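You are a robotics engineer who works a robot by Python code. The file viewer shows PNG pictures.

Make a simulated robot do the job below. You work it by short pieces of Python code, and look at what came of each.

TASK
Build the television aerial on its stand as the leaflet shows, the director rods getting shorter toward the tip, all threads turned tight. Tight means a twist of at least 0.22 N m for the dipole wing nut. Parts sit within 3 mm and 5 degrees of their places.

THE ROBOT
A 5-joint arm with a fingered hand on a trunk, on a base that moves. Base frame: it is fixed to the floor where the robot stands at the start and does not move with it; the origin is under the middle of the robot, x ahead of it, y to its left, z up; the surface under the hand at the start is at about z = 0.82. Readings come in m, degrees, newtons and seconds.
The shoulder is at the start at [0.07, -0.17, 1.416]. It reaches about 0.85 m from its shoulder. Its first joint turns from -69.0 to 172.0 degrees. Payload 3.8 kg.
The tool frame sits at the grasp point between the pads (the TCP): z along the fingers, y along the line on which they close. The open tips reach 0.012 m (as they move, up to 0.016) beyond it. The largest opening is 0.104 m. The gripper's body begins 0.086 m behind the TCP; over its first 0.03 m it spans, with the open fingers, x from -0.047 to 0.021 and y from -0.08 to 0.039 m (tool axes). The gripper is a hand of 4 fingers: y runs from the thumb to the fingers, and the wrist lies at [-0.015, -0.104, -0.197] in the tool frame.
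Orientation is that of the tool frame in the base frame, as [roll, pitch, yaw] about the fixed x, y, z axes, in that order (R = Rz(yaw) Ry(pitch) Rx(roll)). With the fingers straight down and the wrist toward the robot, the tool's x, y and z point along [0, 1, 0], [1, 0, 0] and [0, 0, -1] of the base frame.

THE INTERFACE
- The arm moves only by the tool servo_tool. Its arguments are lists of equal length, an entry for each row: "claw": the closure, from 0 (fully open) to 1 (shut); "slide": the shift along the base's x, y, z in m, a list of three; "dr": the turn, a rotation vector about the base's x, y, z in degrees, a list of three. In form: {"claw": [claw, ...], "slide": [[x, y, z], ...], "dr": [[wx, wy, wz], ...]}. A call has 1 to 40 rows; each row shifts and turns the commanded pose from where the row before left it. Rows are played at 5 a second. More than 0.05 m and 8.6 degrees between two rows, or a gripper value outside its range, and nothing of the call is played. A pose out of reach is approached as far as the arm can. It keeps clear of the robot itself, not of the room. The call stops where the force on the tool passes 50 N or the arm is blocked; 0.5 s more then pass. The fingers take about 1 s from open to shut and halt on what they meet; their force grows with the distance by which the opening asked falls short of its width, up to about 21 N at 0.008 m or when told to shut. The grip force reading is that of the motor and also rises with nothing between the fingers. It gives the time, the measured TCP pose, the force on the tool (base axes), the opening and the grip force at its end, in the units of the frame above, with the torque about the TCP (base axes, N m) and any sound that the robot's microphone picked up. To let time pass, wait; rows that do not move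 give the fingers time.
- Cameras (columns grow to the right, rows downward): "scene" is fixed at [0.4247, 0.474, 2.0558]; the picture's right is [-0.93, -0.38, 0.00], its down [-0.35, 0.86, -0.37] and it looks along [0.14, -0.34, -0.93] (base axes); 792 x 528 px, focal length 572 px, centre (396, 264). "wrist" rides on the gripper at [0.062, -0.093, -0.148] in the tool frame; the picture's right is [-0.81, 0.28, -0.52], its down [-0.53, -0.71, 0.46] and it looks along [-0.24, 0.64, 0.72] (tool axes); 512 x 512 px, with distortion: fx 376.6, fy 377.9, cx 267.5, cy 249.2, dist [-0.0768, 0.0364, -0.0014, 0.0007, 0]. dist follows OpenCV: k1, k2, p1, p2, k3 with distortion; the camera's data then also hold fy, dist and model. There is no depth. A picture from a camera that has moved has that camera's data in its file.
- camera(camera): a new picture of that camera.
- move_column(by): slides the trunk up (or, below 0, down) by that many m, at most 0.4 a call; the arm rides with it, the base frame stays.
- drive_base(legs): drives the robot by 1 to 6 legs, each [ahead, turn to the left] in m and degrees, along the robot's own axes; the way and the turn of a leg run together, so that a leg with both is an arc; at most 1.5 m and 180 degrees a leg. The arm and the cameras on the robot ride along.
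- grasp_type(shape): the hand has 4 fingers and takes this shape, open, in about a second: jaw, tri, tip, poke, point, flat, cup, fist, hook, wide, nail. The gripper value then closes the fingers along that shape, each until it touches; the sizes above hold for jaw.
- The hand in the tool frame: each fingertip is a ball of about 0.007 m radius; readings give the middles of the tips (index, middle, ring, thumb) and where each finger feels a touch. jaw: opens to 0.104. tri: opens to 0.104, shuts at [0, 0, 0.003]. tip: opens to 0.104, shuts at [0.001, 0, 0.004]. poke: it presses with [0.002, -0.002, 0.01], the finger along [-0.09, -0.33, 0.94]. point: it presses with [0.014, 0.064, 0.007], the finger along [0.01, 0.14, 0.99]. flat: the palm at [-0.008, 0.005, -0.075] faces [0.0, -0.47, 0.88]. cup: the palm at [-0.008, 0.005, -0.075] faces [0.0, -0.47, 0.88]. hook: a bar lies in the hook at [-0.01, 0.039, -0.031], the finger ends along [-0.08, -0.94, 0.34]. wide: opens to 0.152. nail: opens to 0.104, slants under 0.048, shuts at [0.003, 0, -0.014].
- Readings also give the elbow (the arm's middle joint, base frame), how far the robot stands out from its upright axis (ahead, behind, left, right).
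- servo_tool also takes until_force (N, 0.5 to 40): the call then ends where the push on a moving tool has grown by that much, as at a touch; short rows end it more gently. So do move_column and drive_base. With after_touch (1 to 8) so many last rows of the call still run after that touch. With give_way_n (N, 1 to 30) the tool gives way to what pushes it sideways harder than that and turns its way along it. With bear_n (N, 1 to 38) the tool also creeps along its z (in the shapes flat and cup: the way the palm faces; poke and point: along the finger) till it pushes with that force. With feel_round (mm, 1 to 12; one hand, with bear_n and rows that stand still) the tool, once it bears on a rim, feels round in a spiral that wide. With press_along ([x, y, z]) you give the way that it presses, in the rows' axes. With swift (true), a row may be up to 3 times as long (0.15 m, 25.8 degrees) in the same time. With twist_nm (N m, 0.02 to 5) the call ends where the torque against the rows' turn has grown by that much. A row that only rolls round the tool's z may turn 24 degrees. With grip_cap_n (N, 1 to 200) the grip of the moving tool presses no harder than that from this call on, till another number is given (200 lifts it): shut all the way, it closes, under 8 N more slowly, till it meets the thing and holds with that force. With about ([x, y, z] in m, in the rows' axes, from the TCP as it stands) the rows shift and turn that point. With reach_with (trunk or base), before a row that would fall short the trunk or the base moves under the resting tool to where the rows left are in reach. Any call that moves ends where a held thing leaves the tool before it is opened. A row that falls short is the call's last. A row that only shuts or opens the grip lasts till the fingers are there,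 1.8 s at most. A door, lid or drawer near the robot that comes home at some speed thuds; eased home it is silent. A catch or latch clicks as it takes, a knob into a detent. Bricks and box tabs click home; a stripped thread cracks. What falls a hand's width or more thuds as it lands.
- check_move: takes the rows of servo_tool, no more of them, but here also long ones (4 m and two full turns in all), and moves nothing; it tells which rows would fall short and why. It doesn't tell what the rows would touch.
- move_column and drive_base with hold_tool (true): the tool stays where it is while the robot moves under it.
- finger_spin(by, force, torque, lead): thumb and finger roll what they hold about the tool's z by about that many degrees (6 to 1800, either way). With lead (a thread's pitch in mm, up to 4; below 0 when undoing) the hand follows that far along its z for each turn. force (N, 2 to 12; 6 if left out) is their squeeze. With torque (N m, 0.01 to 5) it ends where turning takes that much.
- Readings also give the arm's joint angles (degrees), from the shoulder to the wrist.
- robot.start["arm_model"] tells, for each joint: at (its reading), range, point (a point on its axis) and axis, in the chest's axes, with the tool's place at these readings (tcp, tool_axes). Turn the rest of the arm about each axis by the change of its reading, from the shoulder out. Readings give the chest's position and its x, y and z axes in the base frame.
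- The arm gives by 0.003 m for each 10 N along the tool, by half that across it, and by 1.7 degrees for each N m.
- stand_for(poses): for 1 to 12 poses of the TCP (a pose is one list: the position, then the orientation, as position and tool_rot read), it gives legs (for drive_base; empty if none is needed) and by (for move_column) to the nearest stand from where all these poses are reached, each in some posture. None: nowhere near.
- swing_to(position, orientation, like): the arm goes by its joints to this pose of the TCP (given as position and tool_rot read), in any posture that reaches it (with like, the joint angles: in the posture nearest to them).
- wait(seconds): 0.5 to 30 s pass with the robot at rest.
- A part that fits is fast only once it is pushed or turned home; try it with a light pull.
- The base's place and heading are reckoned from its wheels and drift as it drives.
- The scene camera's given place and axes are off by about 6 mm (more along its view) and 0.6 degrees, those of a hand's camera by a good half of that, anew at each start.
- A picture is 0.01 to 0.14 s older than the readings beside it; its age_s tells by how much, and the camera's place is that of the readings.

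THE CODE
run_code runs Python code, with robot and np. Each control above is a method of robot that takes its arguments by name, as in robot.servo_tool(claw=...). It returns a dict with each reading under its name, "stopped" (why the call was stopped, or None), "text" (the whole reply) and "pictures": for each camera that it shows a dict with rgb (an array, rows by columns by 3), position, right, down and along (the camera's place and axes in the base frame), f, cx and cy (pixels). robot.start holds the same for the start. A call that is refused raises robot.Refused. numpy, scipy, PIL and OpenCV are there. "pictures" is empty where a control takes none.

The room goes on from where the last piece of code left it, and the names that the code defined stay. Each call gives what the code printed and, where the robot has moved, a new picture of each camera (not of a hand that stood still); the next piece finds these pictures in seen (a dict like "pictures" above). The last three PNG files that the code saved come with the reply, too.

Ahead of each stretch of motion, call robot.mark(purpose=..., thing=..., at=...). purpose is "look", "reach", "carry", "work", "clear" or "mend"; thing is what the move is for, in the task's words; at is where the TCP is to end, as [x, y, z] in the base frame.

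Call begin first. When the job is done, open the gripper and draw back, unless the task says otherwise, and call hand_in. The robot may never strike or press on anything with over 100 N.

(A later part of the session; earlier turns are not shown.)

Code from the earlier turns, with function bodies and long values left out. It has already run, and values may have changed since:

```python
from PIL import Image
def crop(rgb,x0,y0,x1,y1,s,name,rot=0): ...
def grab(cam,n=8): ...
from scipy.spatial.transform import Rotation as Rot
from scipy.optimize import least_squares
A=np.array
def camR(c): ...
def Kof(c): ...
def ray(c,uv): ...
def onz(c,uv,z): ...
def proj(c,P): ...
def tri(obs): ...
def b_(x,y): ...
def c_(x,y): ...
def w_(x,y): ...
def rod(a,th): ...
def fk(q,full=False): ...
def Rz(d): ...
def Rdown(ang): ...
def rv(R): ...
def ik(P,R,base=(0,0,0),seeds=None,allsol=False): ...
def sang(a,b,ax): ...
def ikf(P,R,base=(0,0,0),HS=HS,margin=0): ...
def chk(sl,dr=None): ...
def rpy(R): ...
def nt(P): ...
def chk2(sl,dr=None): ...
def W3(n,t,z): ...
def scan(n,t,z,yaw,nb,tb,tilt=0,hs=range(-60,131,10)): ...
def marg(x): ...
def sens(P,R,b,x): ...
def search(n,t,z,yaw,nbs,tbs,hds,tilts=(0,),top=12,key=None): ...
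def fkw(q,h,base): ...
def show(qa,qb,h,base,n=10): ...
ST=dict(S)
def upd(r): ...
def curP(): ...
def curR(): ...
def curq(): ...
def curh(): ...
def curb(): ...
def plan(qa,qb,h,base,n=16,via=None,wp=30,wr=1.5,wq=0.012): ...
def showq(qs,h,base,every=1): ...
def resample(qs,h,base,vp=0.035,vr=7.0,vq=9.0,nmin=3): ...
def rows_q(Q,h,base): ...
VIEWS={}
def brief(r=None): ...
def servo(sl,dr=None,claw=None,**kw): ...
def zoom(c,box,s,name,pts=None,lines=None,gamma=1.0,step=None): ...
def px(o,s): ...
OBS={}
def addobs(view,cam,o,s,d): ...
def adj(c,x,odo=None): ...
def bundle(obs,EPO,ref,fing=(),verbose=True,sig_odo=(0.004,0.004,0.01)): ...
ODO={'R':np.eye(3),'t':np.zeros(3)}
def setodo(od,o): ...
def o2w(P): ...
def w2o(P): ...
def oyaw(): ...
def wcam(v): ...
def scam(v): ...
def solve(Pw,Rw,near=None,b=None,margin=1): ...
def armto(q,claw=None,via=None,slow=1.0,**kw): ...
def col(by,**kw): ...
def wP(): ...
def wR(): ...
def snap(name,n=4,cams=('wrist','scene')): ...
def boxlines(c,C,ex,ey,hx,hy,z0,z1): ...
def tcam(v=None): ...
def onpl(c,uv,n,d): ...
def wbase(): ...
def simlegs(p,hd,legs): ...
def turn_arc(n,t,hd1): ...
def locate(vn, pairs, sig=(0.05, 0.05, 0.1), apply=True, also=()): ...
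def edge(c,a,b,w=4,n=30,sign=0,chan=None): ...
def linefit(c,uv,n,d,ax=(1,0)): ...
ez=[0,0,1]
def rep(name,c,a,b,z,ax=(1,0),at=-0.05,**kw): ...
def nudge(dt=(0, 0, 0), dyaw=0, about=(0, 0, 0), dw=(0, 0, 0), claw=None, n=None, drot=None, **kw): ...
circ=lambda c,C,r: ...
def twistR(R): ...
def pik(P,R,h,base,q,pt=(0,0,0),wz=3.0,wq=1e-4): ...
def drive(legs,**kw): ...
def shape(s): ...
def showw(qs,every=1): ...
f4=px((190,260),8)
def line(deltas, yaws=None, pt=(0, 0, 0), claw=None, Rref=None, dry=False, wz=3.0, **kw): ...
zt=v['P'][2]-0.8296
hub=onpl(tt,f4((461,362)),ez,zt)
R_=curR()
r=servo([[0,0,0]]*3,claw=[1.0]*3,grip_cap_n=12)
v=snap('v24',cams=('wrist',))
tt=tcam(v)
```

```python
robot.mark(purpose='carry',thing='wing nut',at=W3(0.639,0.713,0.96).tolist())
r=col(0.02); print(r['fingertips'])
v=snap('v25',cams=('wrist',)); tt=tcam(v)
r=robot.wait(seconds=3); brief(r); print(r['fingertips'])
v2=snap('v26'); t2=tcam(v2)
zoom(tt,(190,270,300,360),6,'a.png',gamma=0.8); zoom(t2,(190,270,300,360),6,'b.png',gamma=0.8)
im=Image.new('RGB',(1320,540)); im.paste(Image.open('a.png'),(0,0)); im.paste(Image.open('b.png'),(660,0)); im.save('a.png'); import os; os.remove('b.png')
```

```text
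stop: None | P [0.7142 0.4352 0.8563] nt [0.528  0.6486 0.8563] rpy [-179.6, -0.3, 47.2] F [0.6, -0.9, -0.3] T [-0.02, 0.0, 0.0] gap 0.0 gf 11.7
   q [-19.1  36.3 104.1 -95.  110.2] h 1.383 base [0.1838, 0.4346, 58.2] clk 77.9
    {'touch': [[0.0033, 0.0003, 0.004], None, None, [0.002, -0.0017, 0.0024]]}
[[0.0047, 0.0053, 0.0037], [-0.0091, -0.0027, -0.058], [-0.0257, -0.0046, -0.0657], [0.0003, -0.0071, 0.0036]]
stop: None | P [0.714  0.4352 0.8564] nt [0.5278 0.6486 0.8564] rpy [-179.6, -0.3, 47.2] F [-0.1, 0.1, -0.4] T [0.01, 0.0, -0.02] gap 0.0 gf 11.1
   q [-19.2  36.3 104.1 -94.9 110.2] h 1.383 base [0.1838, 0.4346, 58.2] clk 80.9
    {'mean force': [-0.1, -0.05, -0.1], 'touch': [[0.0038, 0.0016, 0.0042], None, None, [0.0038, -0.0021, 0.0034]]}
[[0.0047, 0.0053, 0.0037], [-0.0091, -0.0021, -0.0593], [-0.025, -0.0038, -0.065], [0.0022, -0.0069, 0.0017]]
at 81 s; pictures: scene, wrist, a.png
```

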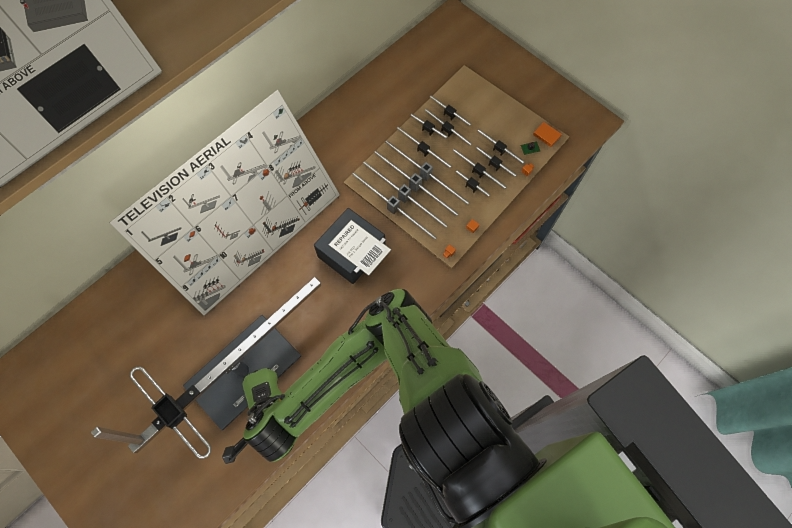

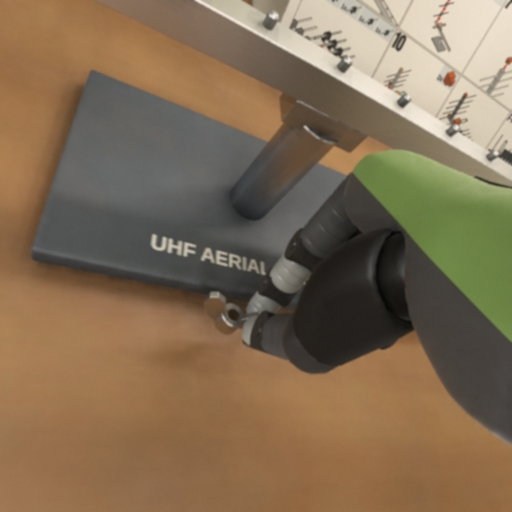

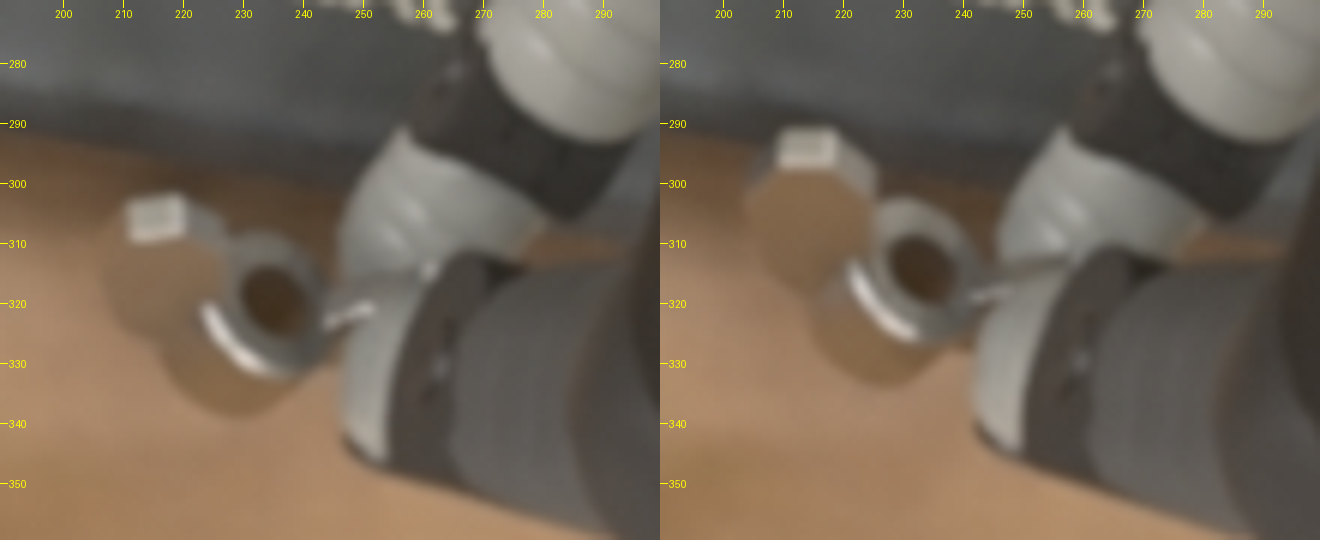

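```python
t21=tcam(VIEWS['v21']); hub21=onpl(t21,f4((348,407)),ez,0.0116)
for nm,u in [('topO',(160,243)),('topI',(222,252)),('outer',(123,278)),('inner',(280,312)),('low',(150,345))]: print(nm,(onpl(t21,f4(u),[0,1,0],hub21[1]-0.00175)-hub21).round(4))
for nm,u in [('hole',(303,400)),('hole',(395,415)),('hole',(340,360)),('hole',(355,452)),('ring',(330,305)),('ring',(435,400)),('ring',(350,510)),('ring',(248,405))]: print(nm,np.linalg.norm(onpl(t21,f4(u),ez,0.0116)-hub21).round(4),end='; ')
for u in [(203,440),(250,525),(310,540)]: print('base',np.linalg.norm((onpl(t21,f4(u),ez,0.0196)-hub21)[:2]).round(4))
v=snap('v27',n=8,cams=('wrist',)); tt=tcam(v); zoom(tt,(195,280,275,345),14,'a.png',gamma=0.9); print(np.abs(v['wrist']['avg']-v2['wrist']['avg'])[280:345,195:275].max())
```

```text
topO [ 0.0171 -0.0018 -0.0081]
topI [ 0.0141 -0.0018 -0.0108]
outer [ 0.017  -0.0018 -0.0024]
inner [ 0.0087 -0.0018 -0.0084]
low [ 0.0126 -0.0018  0.0029]
hole 0.0031; hole 0.0033; hole 0.0031; hole 0.0029; ring 0.0068; ring 0.0064; ring 0.0067; ring 0.007; base 0.0063
base 0.0063
base 0.0062
5.25
at 81 s; pictures: a.png
```

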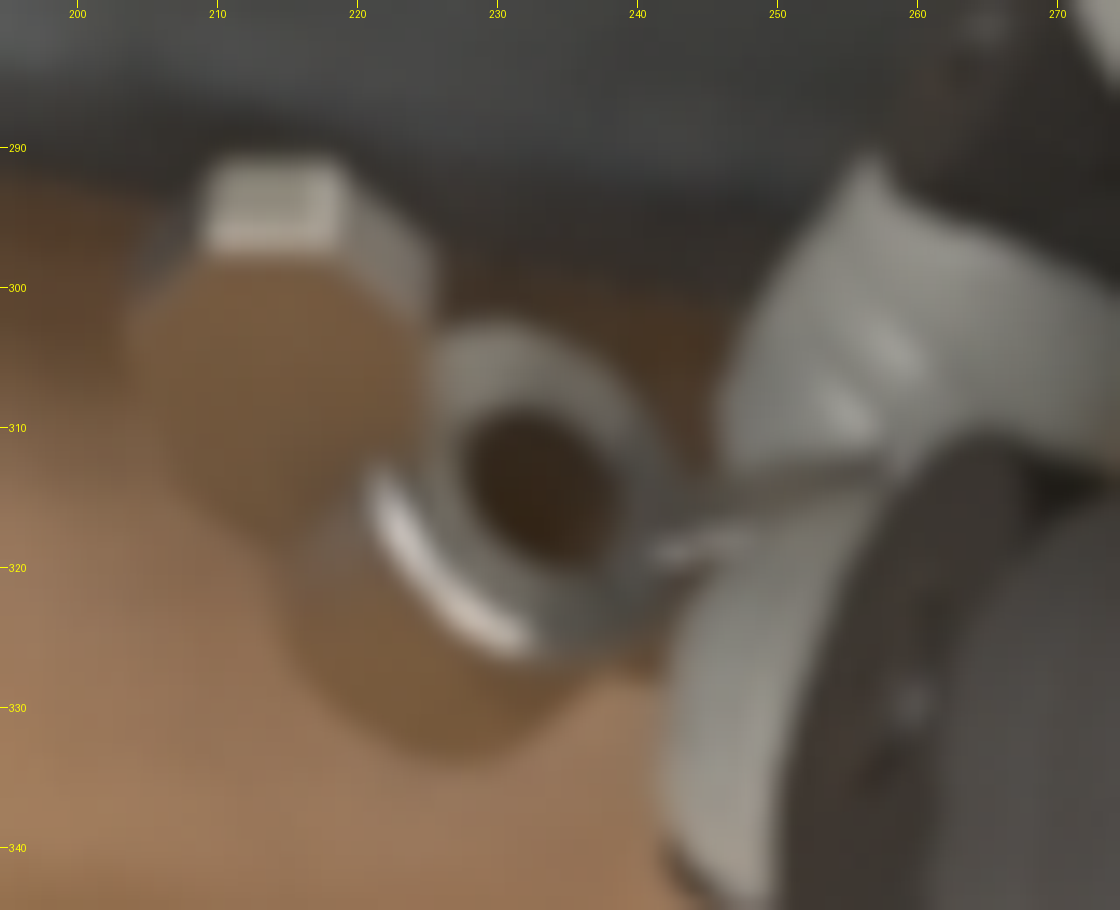

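```python
def fitnut(c,pts,circs,x0):
    th=np.linspace(0,2*np.pi,180)
    def f(x):
        R=Rot.from_rotvec(x[3:]).as_matrix(); r=[]
        for P,u in pts: r+=list(proj(c,x[:3]+R@A(P))[0]-u)
        for rad,z,us in circs:
            C=proj(c,x[:3]+(R@np.c_[rad*np.cos(th),rad*np.sin(th),np.full(180,z)].T).T)
            for u in us:
                i=np.linalg.norm(C-u,axis=1).argmin(); d=C[(i+1)%179]-C[i-1]; r.append((C[i]-u)@A([-d[1],d[0]])/np.linalg.norm(d))
        m=(A(ST['fingertips'][0])+A(ST['fingertips'][3]))/2; r.append((R.T@(m-x[:3]))[1]/0.001*0.5)
        return A(r)
    s=least_squares(f,x0,x_scale=[0.001]*3+[0.05]*3); sd=np.sqrt(np.diag(np.linalg.inv(s.jac.T@s.jac)))*0.5
    print('hub',s.x[:3],'rot',np.degrees(s.x[3:]),'sd',sd[:3],np.degrees(sd[3:]),'rms',s.fun.std()); return s.x
f5=px((195,280),14)
xn=fitnut(tt,[((0,0,0),f5((545,488))),((0.0171,-0.0018,-0.0081),f5((207,250))),((0.0141,-0.0018,-0.0108),f5((340,250))),((0.017,-0.0018,-0.0024),f5((125,320))),((0.0087,-0.0018,-0.0084),f5((425,325)))],
  [(0.0063,0.008,[f5(u) for u in [(285,660),(340,735),(450,767),(540,740)]]),(0.0031,0,[f5(u) for u in [(520,408),(462,470),(565,572),(622,505)]]),(0.0066,0,[f5(u) for u in [(500,320),(610,375),(560,662)]])],[0.015,-0.003,0.007,0,0,-0.2])
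Rn=Rot.from_rotvec(xn[3:]).as_matrix(); print('axis',Rn[:,2],'tilt',np.degrees(np.arccos(Rn[2,2])))
m=(A(ST['fingertips'][0])+A(ST['fingertips'][3]))/2; print('pinch spot in nut axes',Rn.T@(m-xn[:3]))
```

```text
hub [ 0.0156 -0.0053  0.0051] rot [ 10.9495   2.1025 -12.4115] sd [0.0004 0.0007 0.0012] [1.1271 0.6447 1.1082] rms 0.5340563922461976
axis [ 0.0156 -0.1924  0.9812] tilt 11.127694516324953
pinch spot in nut axes [-0.0127  0.0012 -0.0034]
at 81 s; pictures: none, as the robot has not moved
```

```python
addobs('v19','wrist',(80,90),5,dict(boltT=(109,88)))
BT2,e=tri([(wcam(VIEWS[vn]),OBS[(vn,'wrist','boltT')]) for vn in ['v18','v19']]); print('bolt top',nt(BT2),e)
def nutframe(xn):
    Rn=Rot.from_rotvec(xn[3:]).as_matrix(); return xn[:3]+0.008*Rn[:,2],Rn
def toolfor(Pn,yaw,xn):
    o,Rn=nutframe(xn); R=Rdown(yaw)@Rn.T; return Pn-R@o,R
for yaw in range(130,-41,-10):
    P_,R_=toolfor(BT2,yaw,xn); o=[z for z in ikf(w2o(P_),ODO['R'].T@R_,curb(),HS=np.arange(1.1,1.6,0.004)) if z[0]<60]
    print(yaw,'tool yaw %.0f'%twistR(R_)[0],[z.round(3).tolist() for z in o])
```

```text
bolt top [0.6393 0.7173 0.9486] [array([-0.2,  0.3]), array([-0.3, -0.5])]
130 tool yaw 118 [[-48.187, 104.397, 61.767, 69.788, 58.981, 1.251]]
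120 tool yaw 108 [[-47.404, 99.726, 66.1, 59.051, 62.474, 1.285]]
110 tool yaw 98 [[-46.593, 95.123, 70.257, 48.237, 65.67, 1.316]]
100 tool yaw 88 [[-45.675, 90.608, 74.292, 37.329, 68.649, 1.344]]
90 tool yaw 78 [[-44.601, 86.202, 78.236, 26.306, 71.473, 1.368]]
80 tool yaw 68 [[-43.333, 81.934, 82.105, 15.149, 74.201, 1.388]]
70 tool yaw 58 [[-41.852, 77.858, 85.912, 3.836, 76.902, 1.404]]
60 tool yaw 48 [[-40.172, 74.082, 89.683, -7.661, 79.699, 1.416]]
50 tool yaw 38 [[-38.432, 70.912, 93.534, -19.415, 82.935, 1.422]]
40 tool yaw 28 [[-37.586, 69.893, 98.144, -31.737, 88.392, 1.418]]
30 tool yaw 18 [[-45.174, 81.886, 106.129, -45.241, 109.113, 1.385], [-26.589, 54.508, 93.52, -39.79, 76.888, 1.46]]
20 tool yaw 8 [[-26.049, 55.718, 99.436, -53.378, 84.214, 1.438]]
10 tool yaw -2 [[-22.405, 53.567, 102.196, -65.681, 87.239, 1.425]]
0 tool yaw -12 [[-18.021, 51.473, 104.199, -77.796, 89.859, 1.41]]
-10 tool yaw -22 [[-12.933, 49.647, 105.523, -89.791, 92.215, 1.39]]
-20 tool yaw -32 [[-7.178, 48.277, 106.206, -101.677, 94.381, 1.366]]
-30 tool yaw -42 [[-0.66, 47.547, 106.34, -113.579, 96.241, 1.334]]
-40 tool yaw -52 []
at 81 s; pictures: none, as the robot has not moved
```

```python
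P_,R_=toolfor(BT2,60,xn); xg=solve(P_,R_,near=A([-40,74,90,-8,80])); print(xg)
col(1.478-curh())
qs=plan(curq(),xg[:5],curh(),curb(),via=[-0.02,0.0,0.04]); showw(qs,2)
Pq=A([nt(o2w(fkw(q,curh(),curb())[0])) for q in qs]); ok=np.all((Pq[:,0]<0.585)|(Pq[:,2]>0.99)); print(ok)
if ok:
    armto(xg,via=[-0.02,0.0,0.04],slow=0.7); print(ST['fingertips'])
    v=snap('v28',n=6); tt=tcam(v); zoom(tt,(170,275,280,365),11,'a.png',gamma=0.9)
```

```text
[-40.1719  74.082   89.6825  -7.6611  79.6989   1.4159]
stop: None | P [0.7141 0.4367 0.9509] nt [0.5274 0.65   0.9509] rpy [-179.5, -0.3, 47.2] F [0.0, 0.5, -0.3] T [0.0, -0.01, -0.01] gap 0.0 gf 11.7
   q [-19.1  36.2 103.8 -94.7 110.1] h 1.4799 base [0.1838, 0.4346, 58.2] clk 82.5
    {'touch': [[0.0043, 0.0015, 0.0044], None, None, [0.0043, -0.0019, 0.0024]]}
[-19.  36. 104. -95. 110.] tcp [0.548 0.635 0.95 ] yaw -44 lean 1 knuckle [0.594 0.614 0.99 ] cam [0.49  0.729 1.099]
[-23.  40. 108. -88. 105.] tcp [0.557 0.643 0.964] yaw -32 lean 2 knuckle [0.605 0.631 1.005] cam [0.478 0.721 1.113]
[-27.  45. 110. -79. 101.] tcp [0.566 0.652 0.977] yaw -21 lean 3 knuckle [0.614 0.649 1.019] cam [0.468 0.709 1.125]
[-32.  50. 111. -70.  98.] tcp [0.576 0.662 0.988] yaw -9 lean 5 knuckle [0.622 0.668 1.031] cam [0.464 0.695 1.132]
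[-35.  56. 110. -59.  96.] tcp [0.588 0.672 0.996] yaw 3 lean 7 knuckle [0.631 0.688 1.04 ] cam [0.468 0.682 1.137]
[-38.  62. 106. -47.  93.] tcp [0.603 0.684 1.001] yaw 14 lean 8 knuckle [0.641 0.707 1.046] cam [0.48  0.669 1.139]
[-39.  66. 101. -34.  89.] tcp [0.62  0.696 1.005] yaw 26 lean 8 knuckle [0.652 0.726 1.052] cam [0.499 0.656 1.14 ]
[-40.  70.  96. -20.  84.] tcp [0.638 0.706 1.013] yaw 37 lean 10 knuckle [0.662 0.741 1.061] cam [0.523 0.643 1.145]
[-40.  74.  90.  -8.  80.] tcp [0.656 0.715 1.027] yaw 48 lean 11 knuckle [0.672 0.754 1.076] cam [0.55  0.63  1.153]
True
stop: None | P [0.8402 0.4789 1.0263] nt [0.6321 0.7319 1.0263] rpy [168.7, 1.1, 138.5] F [0.0, -0.8, 0.4] T [0.01, 0.04, 0.01] gap 0.0 gf 11.9
   q [-39.8  73.4  89.7  -7.8  78.9] h 1.483 base [0.1838, 0.4346, 58.2] clk 87.1
    {'touch': [[0.0048, 0.0015, 0.0045], None, None, [0.0041, -0.0026, 0.004]], "joints allow a turn about the tool's z of": [20.0, 0.0]}
[[0.0047, 0.0053, 0.0037], [-0.0091, -0.0021, -0.0593], [-0.025, -0.0038, -0.065], [0.0036, -0.0071, 0.0029]]
at 87 s; pictures: scene, wrist, a.png
```

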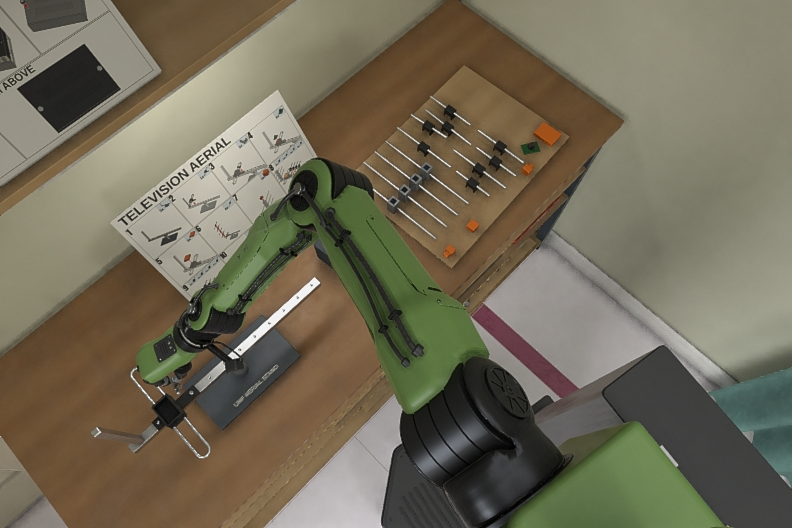

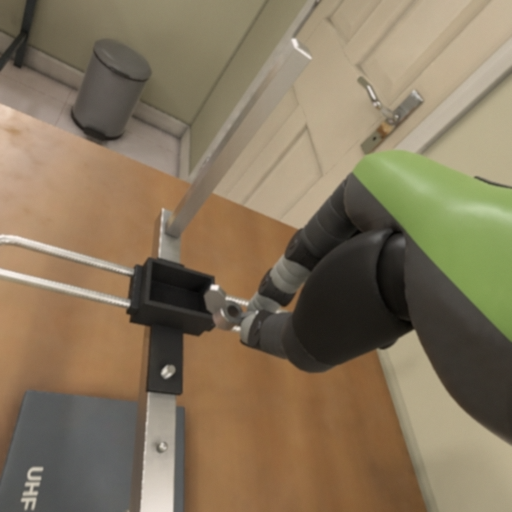

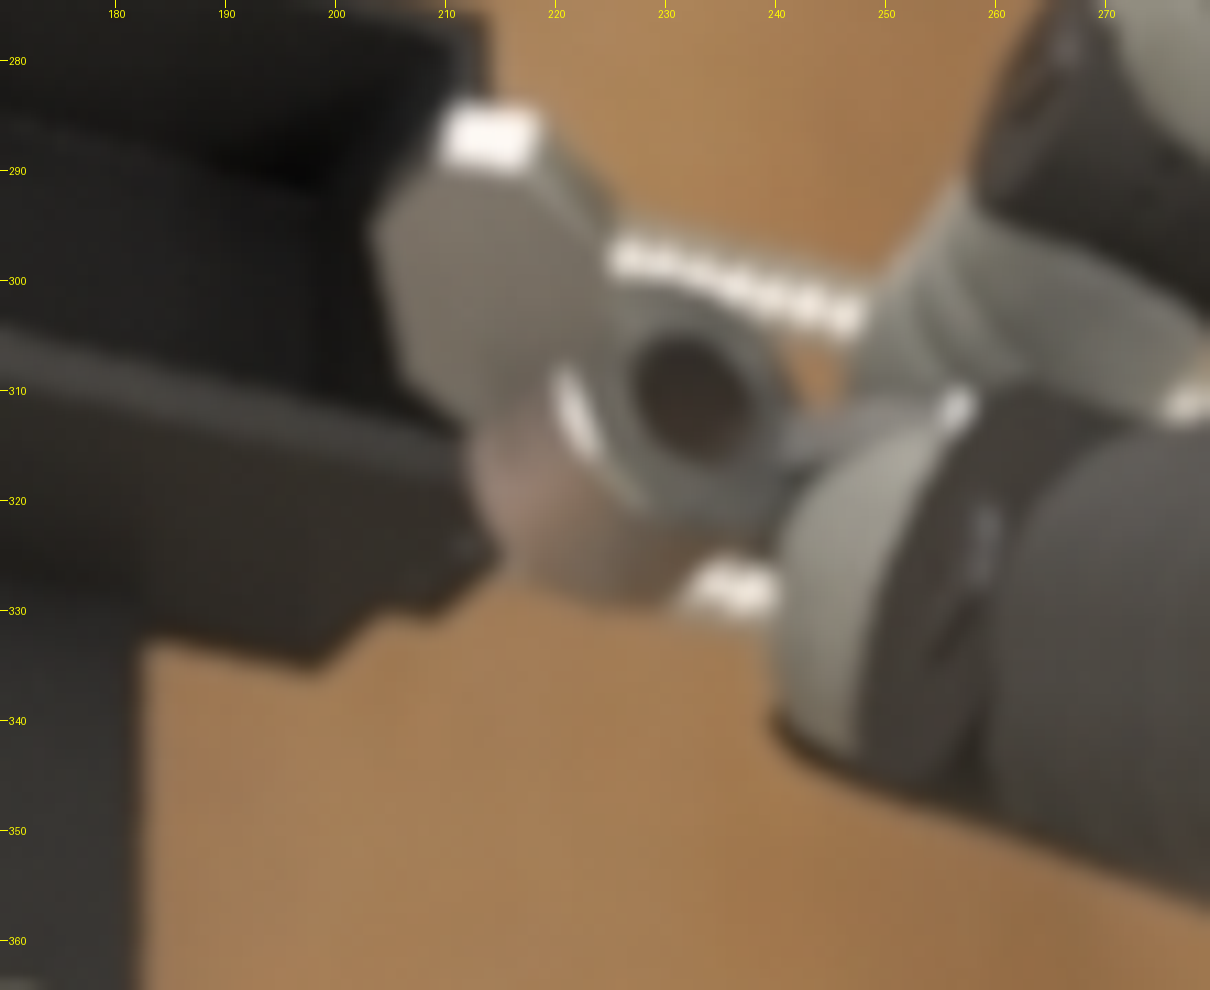

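```python
f6=px((170,275),11)
xn=fitnut(tt,[((0,0,0),f6((693,400))),((0.0171,-0.0018,-0.0081),f6((440,163))),((0.0141,-0.0018,-0.0108),f6((527,172))),((0.017,-0.0018,-0.0024),f6((368,232))),((0.0087,-0.0018,-0.0084),f6((610,255))),((0.0126,-0.0018,0.0029),f6((402,378)))],
  [(0.0063,0.008,[f6(u) for u in [(466,470),(500,555),(600,610)]]),(0.0031,0,[f6(u) for u in [(680,333),(633,385),(705,467),(752,415)]])],xn)
o,Rn=nutframe(xn); print('base',o,'axis in world',wR()@Rn[:,2])
zoom(tt,(140,345,200,400),14,'a.png')
c=wcam(v); print('bolt predicted',proj(c,BT2),'nut base world',nt(wP()+wR()@o))
```

```text
hub [ 0.0168 -0.0041  0.0045] rot [14.6015  1.7044 -8.9614] sd [0.0004 0.0007 0.0012] [1.2834 0.7123 1.102 ] rms 0.715601841700737
base [ 0.0169 -0.0061  0.0123] axis in world [-0.0328 -0.0499 -0.9982]
bolt predicted [[168.4254 368.3246]] nut base world [0.6366 0.7188 1.0127]
at 87 s; pictures: a.png
```

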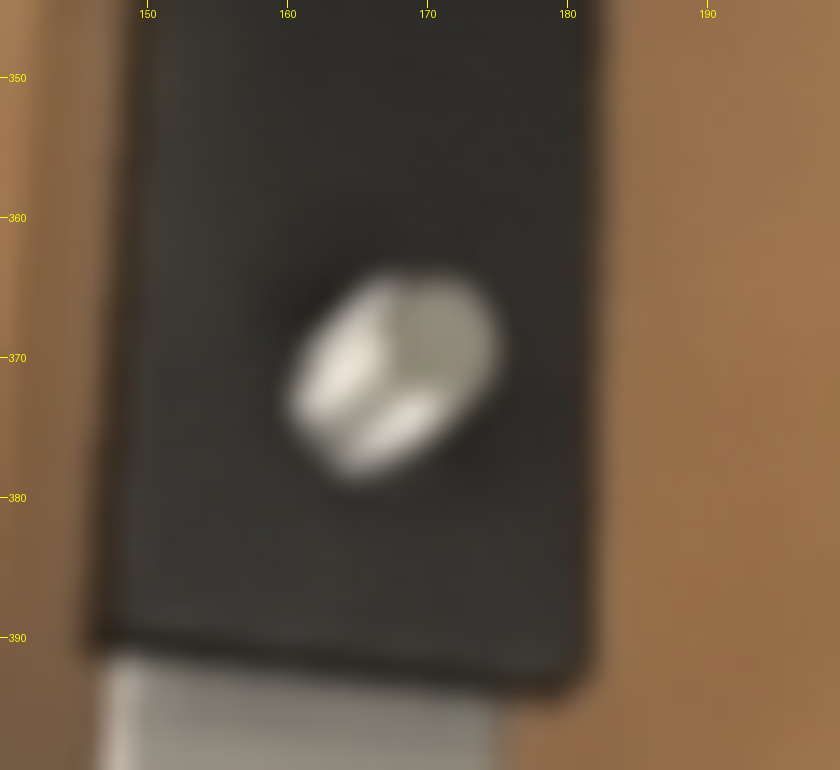

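```python
BT3=onz(c,px((140,345),14)((440,335)),0.950); print(nt(BT3))
def relgoal(Pw,Rw,near=None):
    # goal for the joints, taken relative to the present reading so that reading errors cancel
    b=curb(); h=curh(); q=curq(); p,R,_=fkw(q,h,b); P=p+(w2o(Pw)-curP()); Rg=(ODO['R'].T@Rw)@curR().T@R
    o=ikf(P,Rg,b,HS=np.arange(0.95,1.62,0.002),margin=0.5); near=q if near is None else near
    return min(o,key=lambda z:np.abs(z[:5]-near[:5]).max()) if o else None
P_,R_=toolfor(BT3,57,xn); xg=relgoal(P_,R_); print(xg,curq())
armto(xg,slow=0.7)
zb=(wP()+wR()@o)[2]; col(0.965-zb)
v=snap('v29',n=6); tt=tcam(v); zoom(tt,(180,275,280,365),11,'a.png',gamma=0.9); print(ST['fingertips'])
```

```text
[0.6402 0.7168 0.95  ]
[-35.4349  66.3876  85.014   -3.0012  71.4524   1.4378] [-39.8  73.4  89.7  -7.8  78.9]
stop: None | P [0.8453 0.4761 1.0106] nt [0.6379 0.731  1.0106] rpy [165.7, 0.5, 138.9] F [-0.3, -0.2, 0.0] T [0.0, 0.0, -0.01] gap 0.0 gf 11.8
   q [-36.1  67.7  85.7  -3.9  72.8] h 1.4806 base [0.1838, 0.4346, 58.2] clk 88.4
    {'touch': [[0.004, 0.0011, 0.0037], None, None, [0.0042, -0.0021, 0.0036]], "joints allow a turn about the tool's z of": [0.0, 0.0]}
stop: None | P [0.8434 0.4747 0.9792] nt [0.6366 0.729  0.9792] rpy [165.7, 0.5, 138.9] F [0.8, 0.1, 0.2] T [0.02, 0.02, 0.0] gap 0.0 gf 11.9
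   q [-36.1  67.7  85.9  -4.   72.8] h 1.4465 base [0.1838, 0.4346, 58.2] clk 89.4
    {'touch': [[0.0044, 0.001, 0.0042], None, None, [0.0034, -0.0017, 0.0038]]}
[[0.0047, 0.0053, 0.0037], [-0.0091, -0.0021, -0.0593], [-0.025, -0.0038, -0.065], [0.0036, -0.0071, 0.0029]]
at 89 s; pictures: scene, wrist, a.png
```

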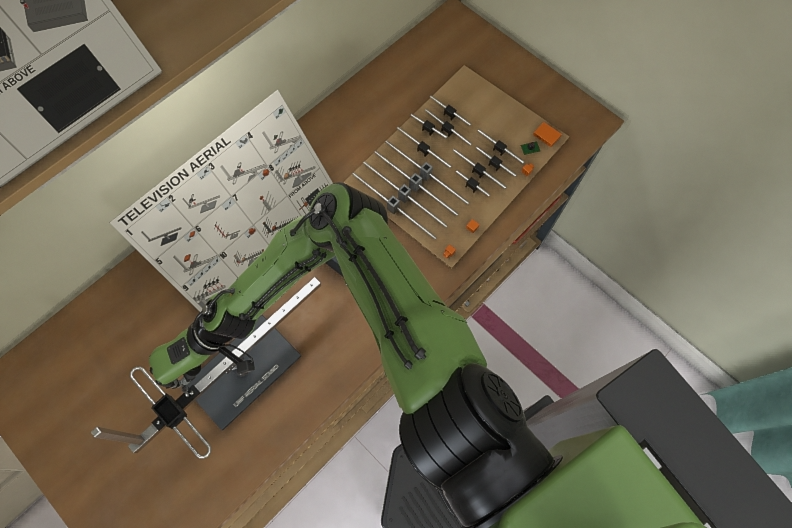

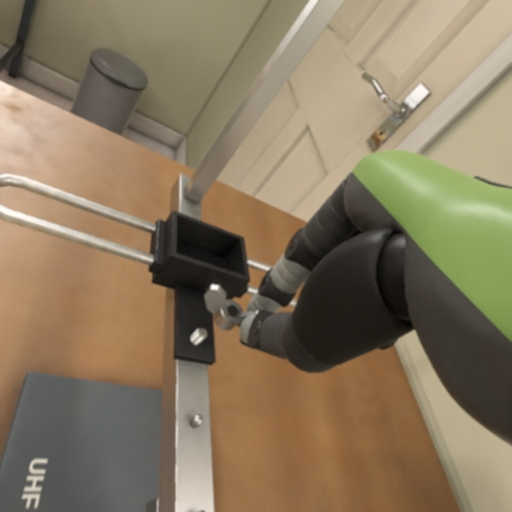

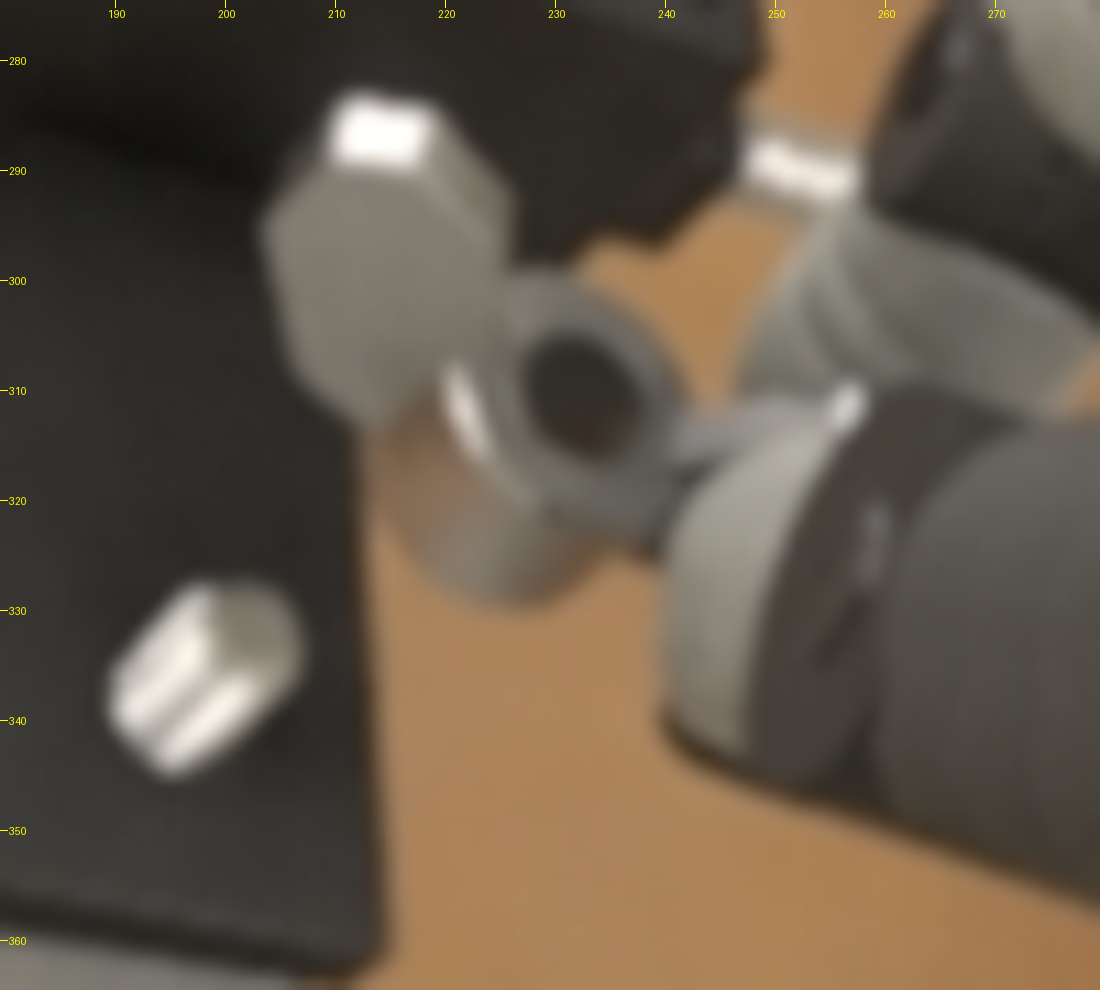

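```python
f7=px((180,275),11)
xn=fitnut(tt,[((0,0,0),f7((583,398))),((0.0171,-0.0018,-0.0081),f7((330,160))),((0.0141,-0.0018,-0.0108),f7((418,170))),((0.017,-0.0018,-0.0024),f7((260,232))),((0.0087,-0.0018,-0.0084),f7((505,252))),((0.0126,-0.0018,0.0029),f7((293,378)))],
  [(0.0063,0.008,[f7(u) for u in [(360,470),(400,560),(450,598),(510,612),(565,595)]]),(0.0031,0,[f7(u) for u in [(570,333),(522,385),(598,463),(643,415)]]),(0.0066,0,[f7(u) for u in [(540,266),(640,315),(685,380)]])],xn)
o,Rn=nutframe(xn); Rw=wR(); up=Rw.T@A([0,0,1.])
for zb in [0.949,0.950,0.951]:
    bt=onpl(tt,f7((251,630)),up,zb-v['P'][2]); d=Rw@(bt-o); print(zb,'bolt - nut base (n,t,z)',nt(d))
print('axis',nt(Rw@Rn[:,2]))
b0=onpl(tt,f7((251,630)),up,0.950-v['P'][2]); print('bolt foot px',(proj(tt,b0-0.0074*up)[0]+0.5-[180,275])*11)
```

```text
hub [ 0.0169 -0.004   0.0045] rot [14.4225  2.3237 -9.6223] sd [0.0003 0.0006 0.0011] [1.0899 0.6194 1.0715] rms 0.6432029101338749
0.949 bolt - nut base (n,t,z) [-0.0025  0.0017 -0.0167]
0.95 bolt - nut base (n,t,z) [-0.0031  0.001  -0.0157]
0.951 bolt - nut base (n,t,z) [-0.0037  0.0003 -0.0147]
axis [-0.0111 -0.0001 -0.9999]
bolt foot px [176.7111 705.0993]
at 89 s; pictures: none, as the robot has not moved
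```

```python
nudge(dw=W3(-0.0035,0.0005,0))
zb=(wP()+wR()@o)[2]; col(0.956-zb)
v=snap('v30',n=6); tt=tcam(v); Rw=wR(); up=Rw.T@A([0,0,1.])
def circ3(c,C,ax,r):
    a=np.cross(ax,[1,0,0]); a/=np.linalg.norm(a); b=np.cross(ax,a); return list(proj(c,A([C+r*(a*np.cos(t)+b*np.sin(t)) for t in np.linspace(0,2*np.pi,25)])))
zb=(wP()+Rw@o)[2]; print(zb)
zoom(tt,(180,275,280,365),11,'a.png',gamma=0.9,lines=[circ3(tt,o+up*(0.9426-zb),up,0.003),circ3(tt,o+up*(0.951-zb),up,0.003),circ3(tt,o,Rn[:,2],0.0063)])
```

```text
stop: None | P [0.8407 0.4773 0.9776] nt [0.6332 0.7306 0.9776] rpy [165.7, 0.5, 138.9] F [-0.9, -0.3, 0.4] T [-0.01, 0.0, -0.01] gap 0.0 gf 11.9
   q [-36.   67.1  86.4  -4.6  72.2] h 1.4465 base [0.1838, 0.4346, 58.2] clk 90.2
    {'touch': [[0.0035, 0.0005, 0.0038], None, None, [0.0041, -0.0018, 0.0044]], "joints allow a turn about the tool's z of": [0.0, 0.0]}
stop: None | P [0.8413 0.4763 0.9694] nt [0.6341 0.7298 0.9694] rpy [165.7, 0.5, 138.9] F [0.3, 0.0, -0.2] T [0.04, 0.0, 0.01] gap 0.0 gf 11.8
   q [-36.   67.3  86.3  -4.5  72.4] h 1.4405 base [0.1838, 0.4346, 58.2] clk 91.0
    {'touch': [[0.0036, 0.0006, 0.0045], None, None, [0.0033, -0.0015, 0.0032]]}
0.955943319515319
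at 91 s; pictures: scene, wrist, a.png
```

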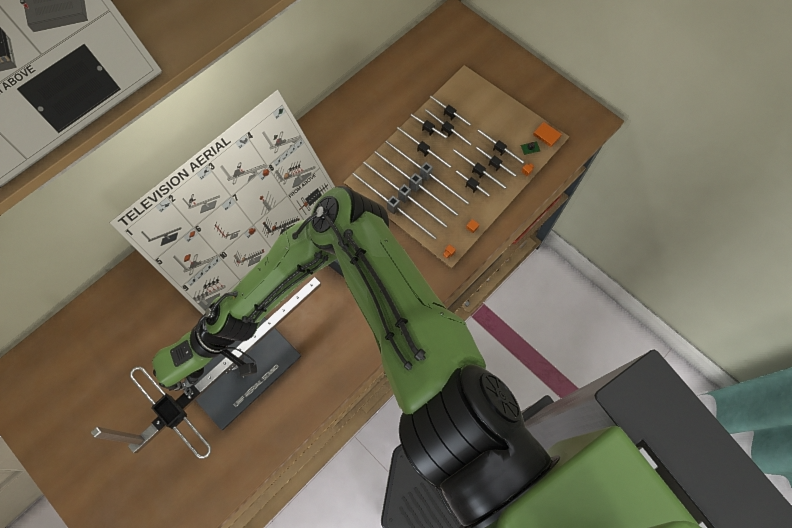

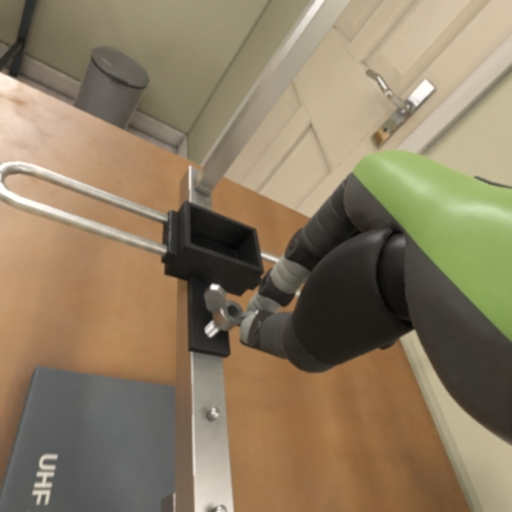

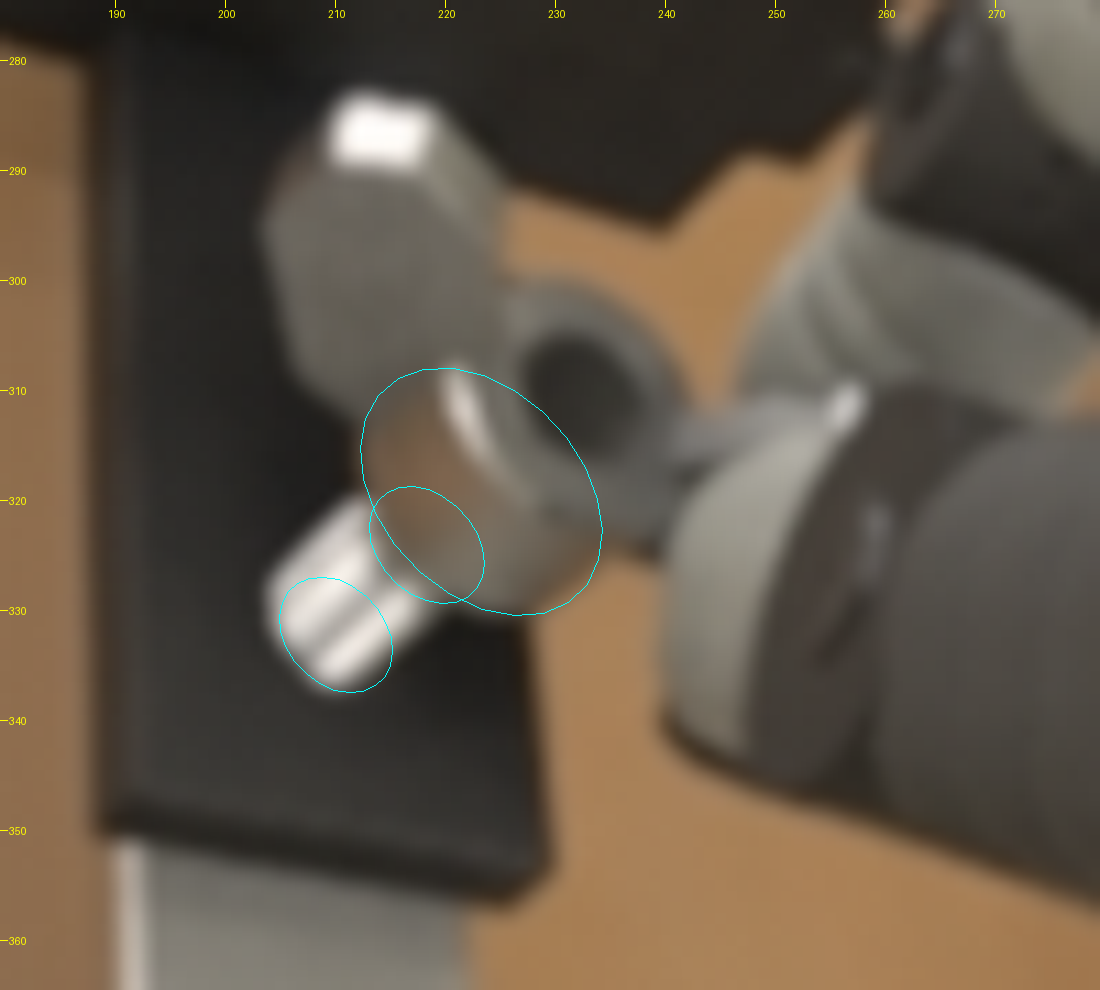

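```python
r=col(-0.007,until_force=1.8)
v=snap('v31',n=6); tt=tcam(v); Rw=wR(); up=Rw.T@A([0,0,1.]); zb=(wP()+Rw@o)[2]; print(zb,ST['fingertips'])
zoom(tt,(180,275,280,365),11,'a.png',gamma=0.9,lines=[circ3(tt,o+up*(0.9426-zb),up,0.003),circ3(tt,xn[:3],Rn[:,2],0.0031),circ3(tt,o,Rn[:,2],0.0063)])
```

```text
stop: the force on the tool changed by as much as was asked; the commanded pose is now the measured one | P [0.8399 0.4762 0.964 ] nt [0.6328 0.7293 0.964 ] rpy [165.7, 0.5, 138.9] F [-0.1, 0.1, -0.3] T [0.01, 0.01, 0.0] gap 0.0 gf 12.1
   q [-35.9  67.   86.3  -4.5  72.1] h 1.4363 base [0.1838, 0.4346, 58.2] clk 92.1
    {'touch': [[0.0032, 0.0011, 0.0046], None, None, [0.0033, -0.0038, 0.004]]}
0.9505433195153189 [[0.0047, 0.0053, 0.0037], [-0.0091, -0.0021, -0.0593], [-0.025, -0.0038, -0.065], [0.004, -0.0075, 0.0032]]
at 92 s; pictures: scene, wrist, a.png
```

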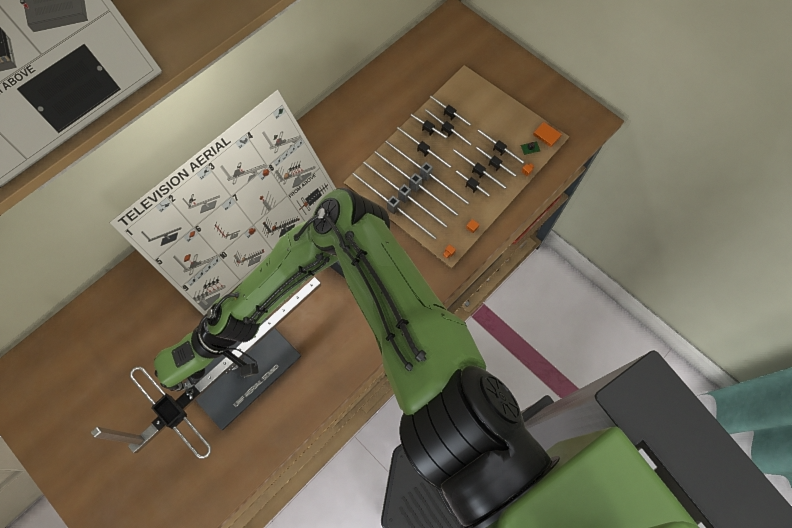

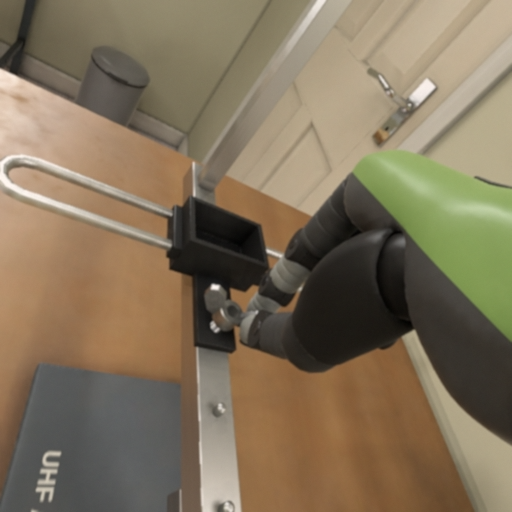

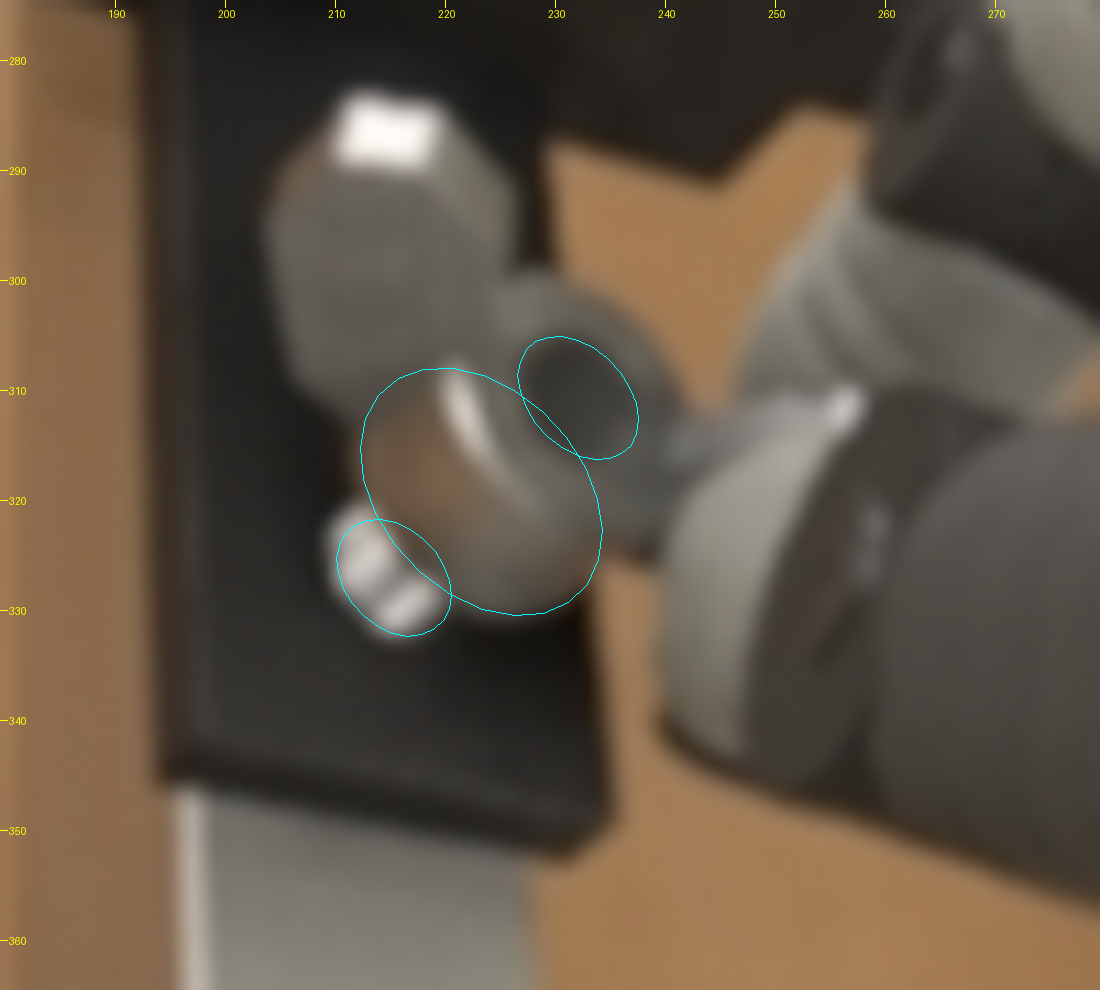

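```python
n=16; ys=-np.linspace(0,80,n+1)[1:]; D=[(0,0,-min(0.0015,0.0005*(i+1))) for i in range(n)]
Q=line(D,ys,pt=o,dry=True); b=curb(); h=curh()
for q,y_ in zip(Q,np.r_[0,ys]):
    p_,R_,_=fkw(q,h,b); print(y_,q.round(1),'nut lean %.1f'%np.degrees(np.arccos(-(R_@Rn[:,2])[2])))
```

```text
yaw/lean [(np.float64(49.0), np.float64(14.3)), (np.float64(39.0), np.float64(12.4)), (np.float64(29.0), np.float64(11.8)), (np.float64(19.0), np.float64(11.6)), (np.float64(9.0), np.float64(11.3)), (np.float64(-1.0), np.float64(10.4)), (np.float64(-10.9), np.float64(9.0)), (np.float64(-20.9), np.float64(7.5)), (np.float64(-30.9), np.float64(5.9)), (np.float64(-30.9), np.float64(5.9))] max dq 6.4
0.0 [-35.9  67.   86.3  -4.5  72.1] nut lean 0.5
-5.0 [-36.1  67.   88.9 -10.9  75.4] nut lean 1.6
-10.0 [-35.8  66.5  91.3 -17.4  78. ] nut lean 2.3
-15.0 [-35.1  65.5  93.4 -23.7  80. ] nut lean 2.6
-20.0 [-34.1  64.2  95.4 -29.9  81.7] nut lean 2.8
-25.0 [-32.7  62.6  97.  -35.9  83. ] nut lean 2.9
-30.0 [-31.   60.7  98.4 -41.8  83.9] nut lean 3.0
-35.0 [-29.1  58.7  99.4 -47.5  84.7] nut lean 3.1
-40.0 [-27.   56.6 100.2 -53.1  85.3] nut lean 3.3
-45.0 [-24.7  54.5 100.6 -58.5  85.9] nut lean 3.7
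-50.0 [-22.3  52.6 100.8 -63.6  86.7] nut lean 4.3
-55.0 [-19.9  50.7 100.6 -68.6  87.6] nut lean 4.9
-60.0 [-17.5  49.  100.2 -73.2  88.7] nut lean 5.6
-65.0 [-15.1  47.4  99.6 -77.6  90. ] nut lean 6.4
-70.0 [-12.7  45.9  98.7 -81.8  91.6] nut lean 7.2
-75.0 [-10.4  44.5  97.7 -85.8  93.3] nut lean 8.0
-80.0 [ -8.   43.3  96.4 -89.5  95.1] nut lean 8.8
at 92 s; pictures: none, as the robot has not moved
```

```python
robot.mark(purpose='work',thing='wing nut',at=curP().tolist())
n=11; ys=-np.linspace(0,55,n+1)[1:]; D=[(0,0,-min(0.0015,0.0005*(i+1))) for i in range(n)]
r=line(D,ys,pt=o,twist_nm=0.12); print(r['fingertips'])
v=snap('v32',n=6); tt=tcam(v); Rw=wR(); up=Rw.T@A([0,0,1.]); zb=(wP()+Rw@o)[2]; print(nt(wP()+Rw@o))
zoom(tt,(180,275,280,365),11,'a.png',gamma=0.9,lines=[circ3(tt,o+up*(0.9426-zb),up,0.003),circ3(tt,xn[:3],Rn[:,2],0.0031),circ3(tt,o,Rn[:,2],0.0063)])
```

```text
yaw/lean [(np.float64(49.0), np.float64(14.3)), (np.float64(44.0), np.float64(13.1)), (np.float64(39.0), np.float64(12.4)), (np.float64(34.0), np.float64(12.0)), (np.float64(29.0), np.float64(11.8)), (np.float64(24.1), np.float64(11.7)), (np.float64(19.0), np.float64(11.6)), (np.float64(14.0), np.float64(11.5)), (np.float64(9.0), np.float64(11.3)), (np.float64(4.0), np.float64(10.9)), (np.float64(-1.0), np.float64(10.4)), (np.float64(-6.0), np.float64(9.7)), (np.float64(-6.0), np.float64(9.7))] max dq 6.4
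stop: None | P [0.8285 0.4702 0.9636] nt [0.624  0.7198 0.9636] rpy [170.3, 0.1, 84.3] F [-2.0, 2.7, -0.2] T [0.01, 0.01, 0.02] gap 0.0 gf 12.4
   q [-19.8  50.6 100.6 -68.4  87.5] h 1.4356 base [0.1838, 0.4346, 58.2] clk 94.6
    {'touch': [[0.0041, 0.0, 0.0036], None, None, [0.0051, -0.003, 0.0041]], "joints allow a turn about the tool's z of": [0.0, 0.0]}
[[0.0046, 0.0036, 0.0042], [-0.0091, -0.0021, -0.0593], [-0.025, -0.0038, -0.065], [0.004, -0.0075, 0.0032]]
[0.6374 0.7195 0.9505]
at 95 s; pictures: scene, wrist, a.png
```

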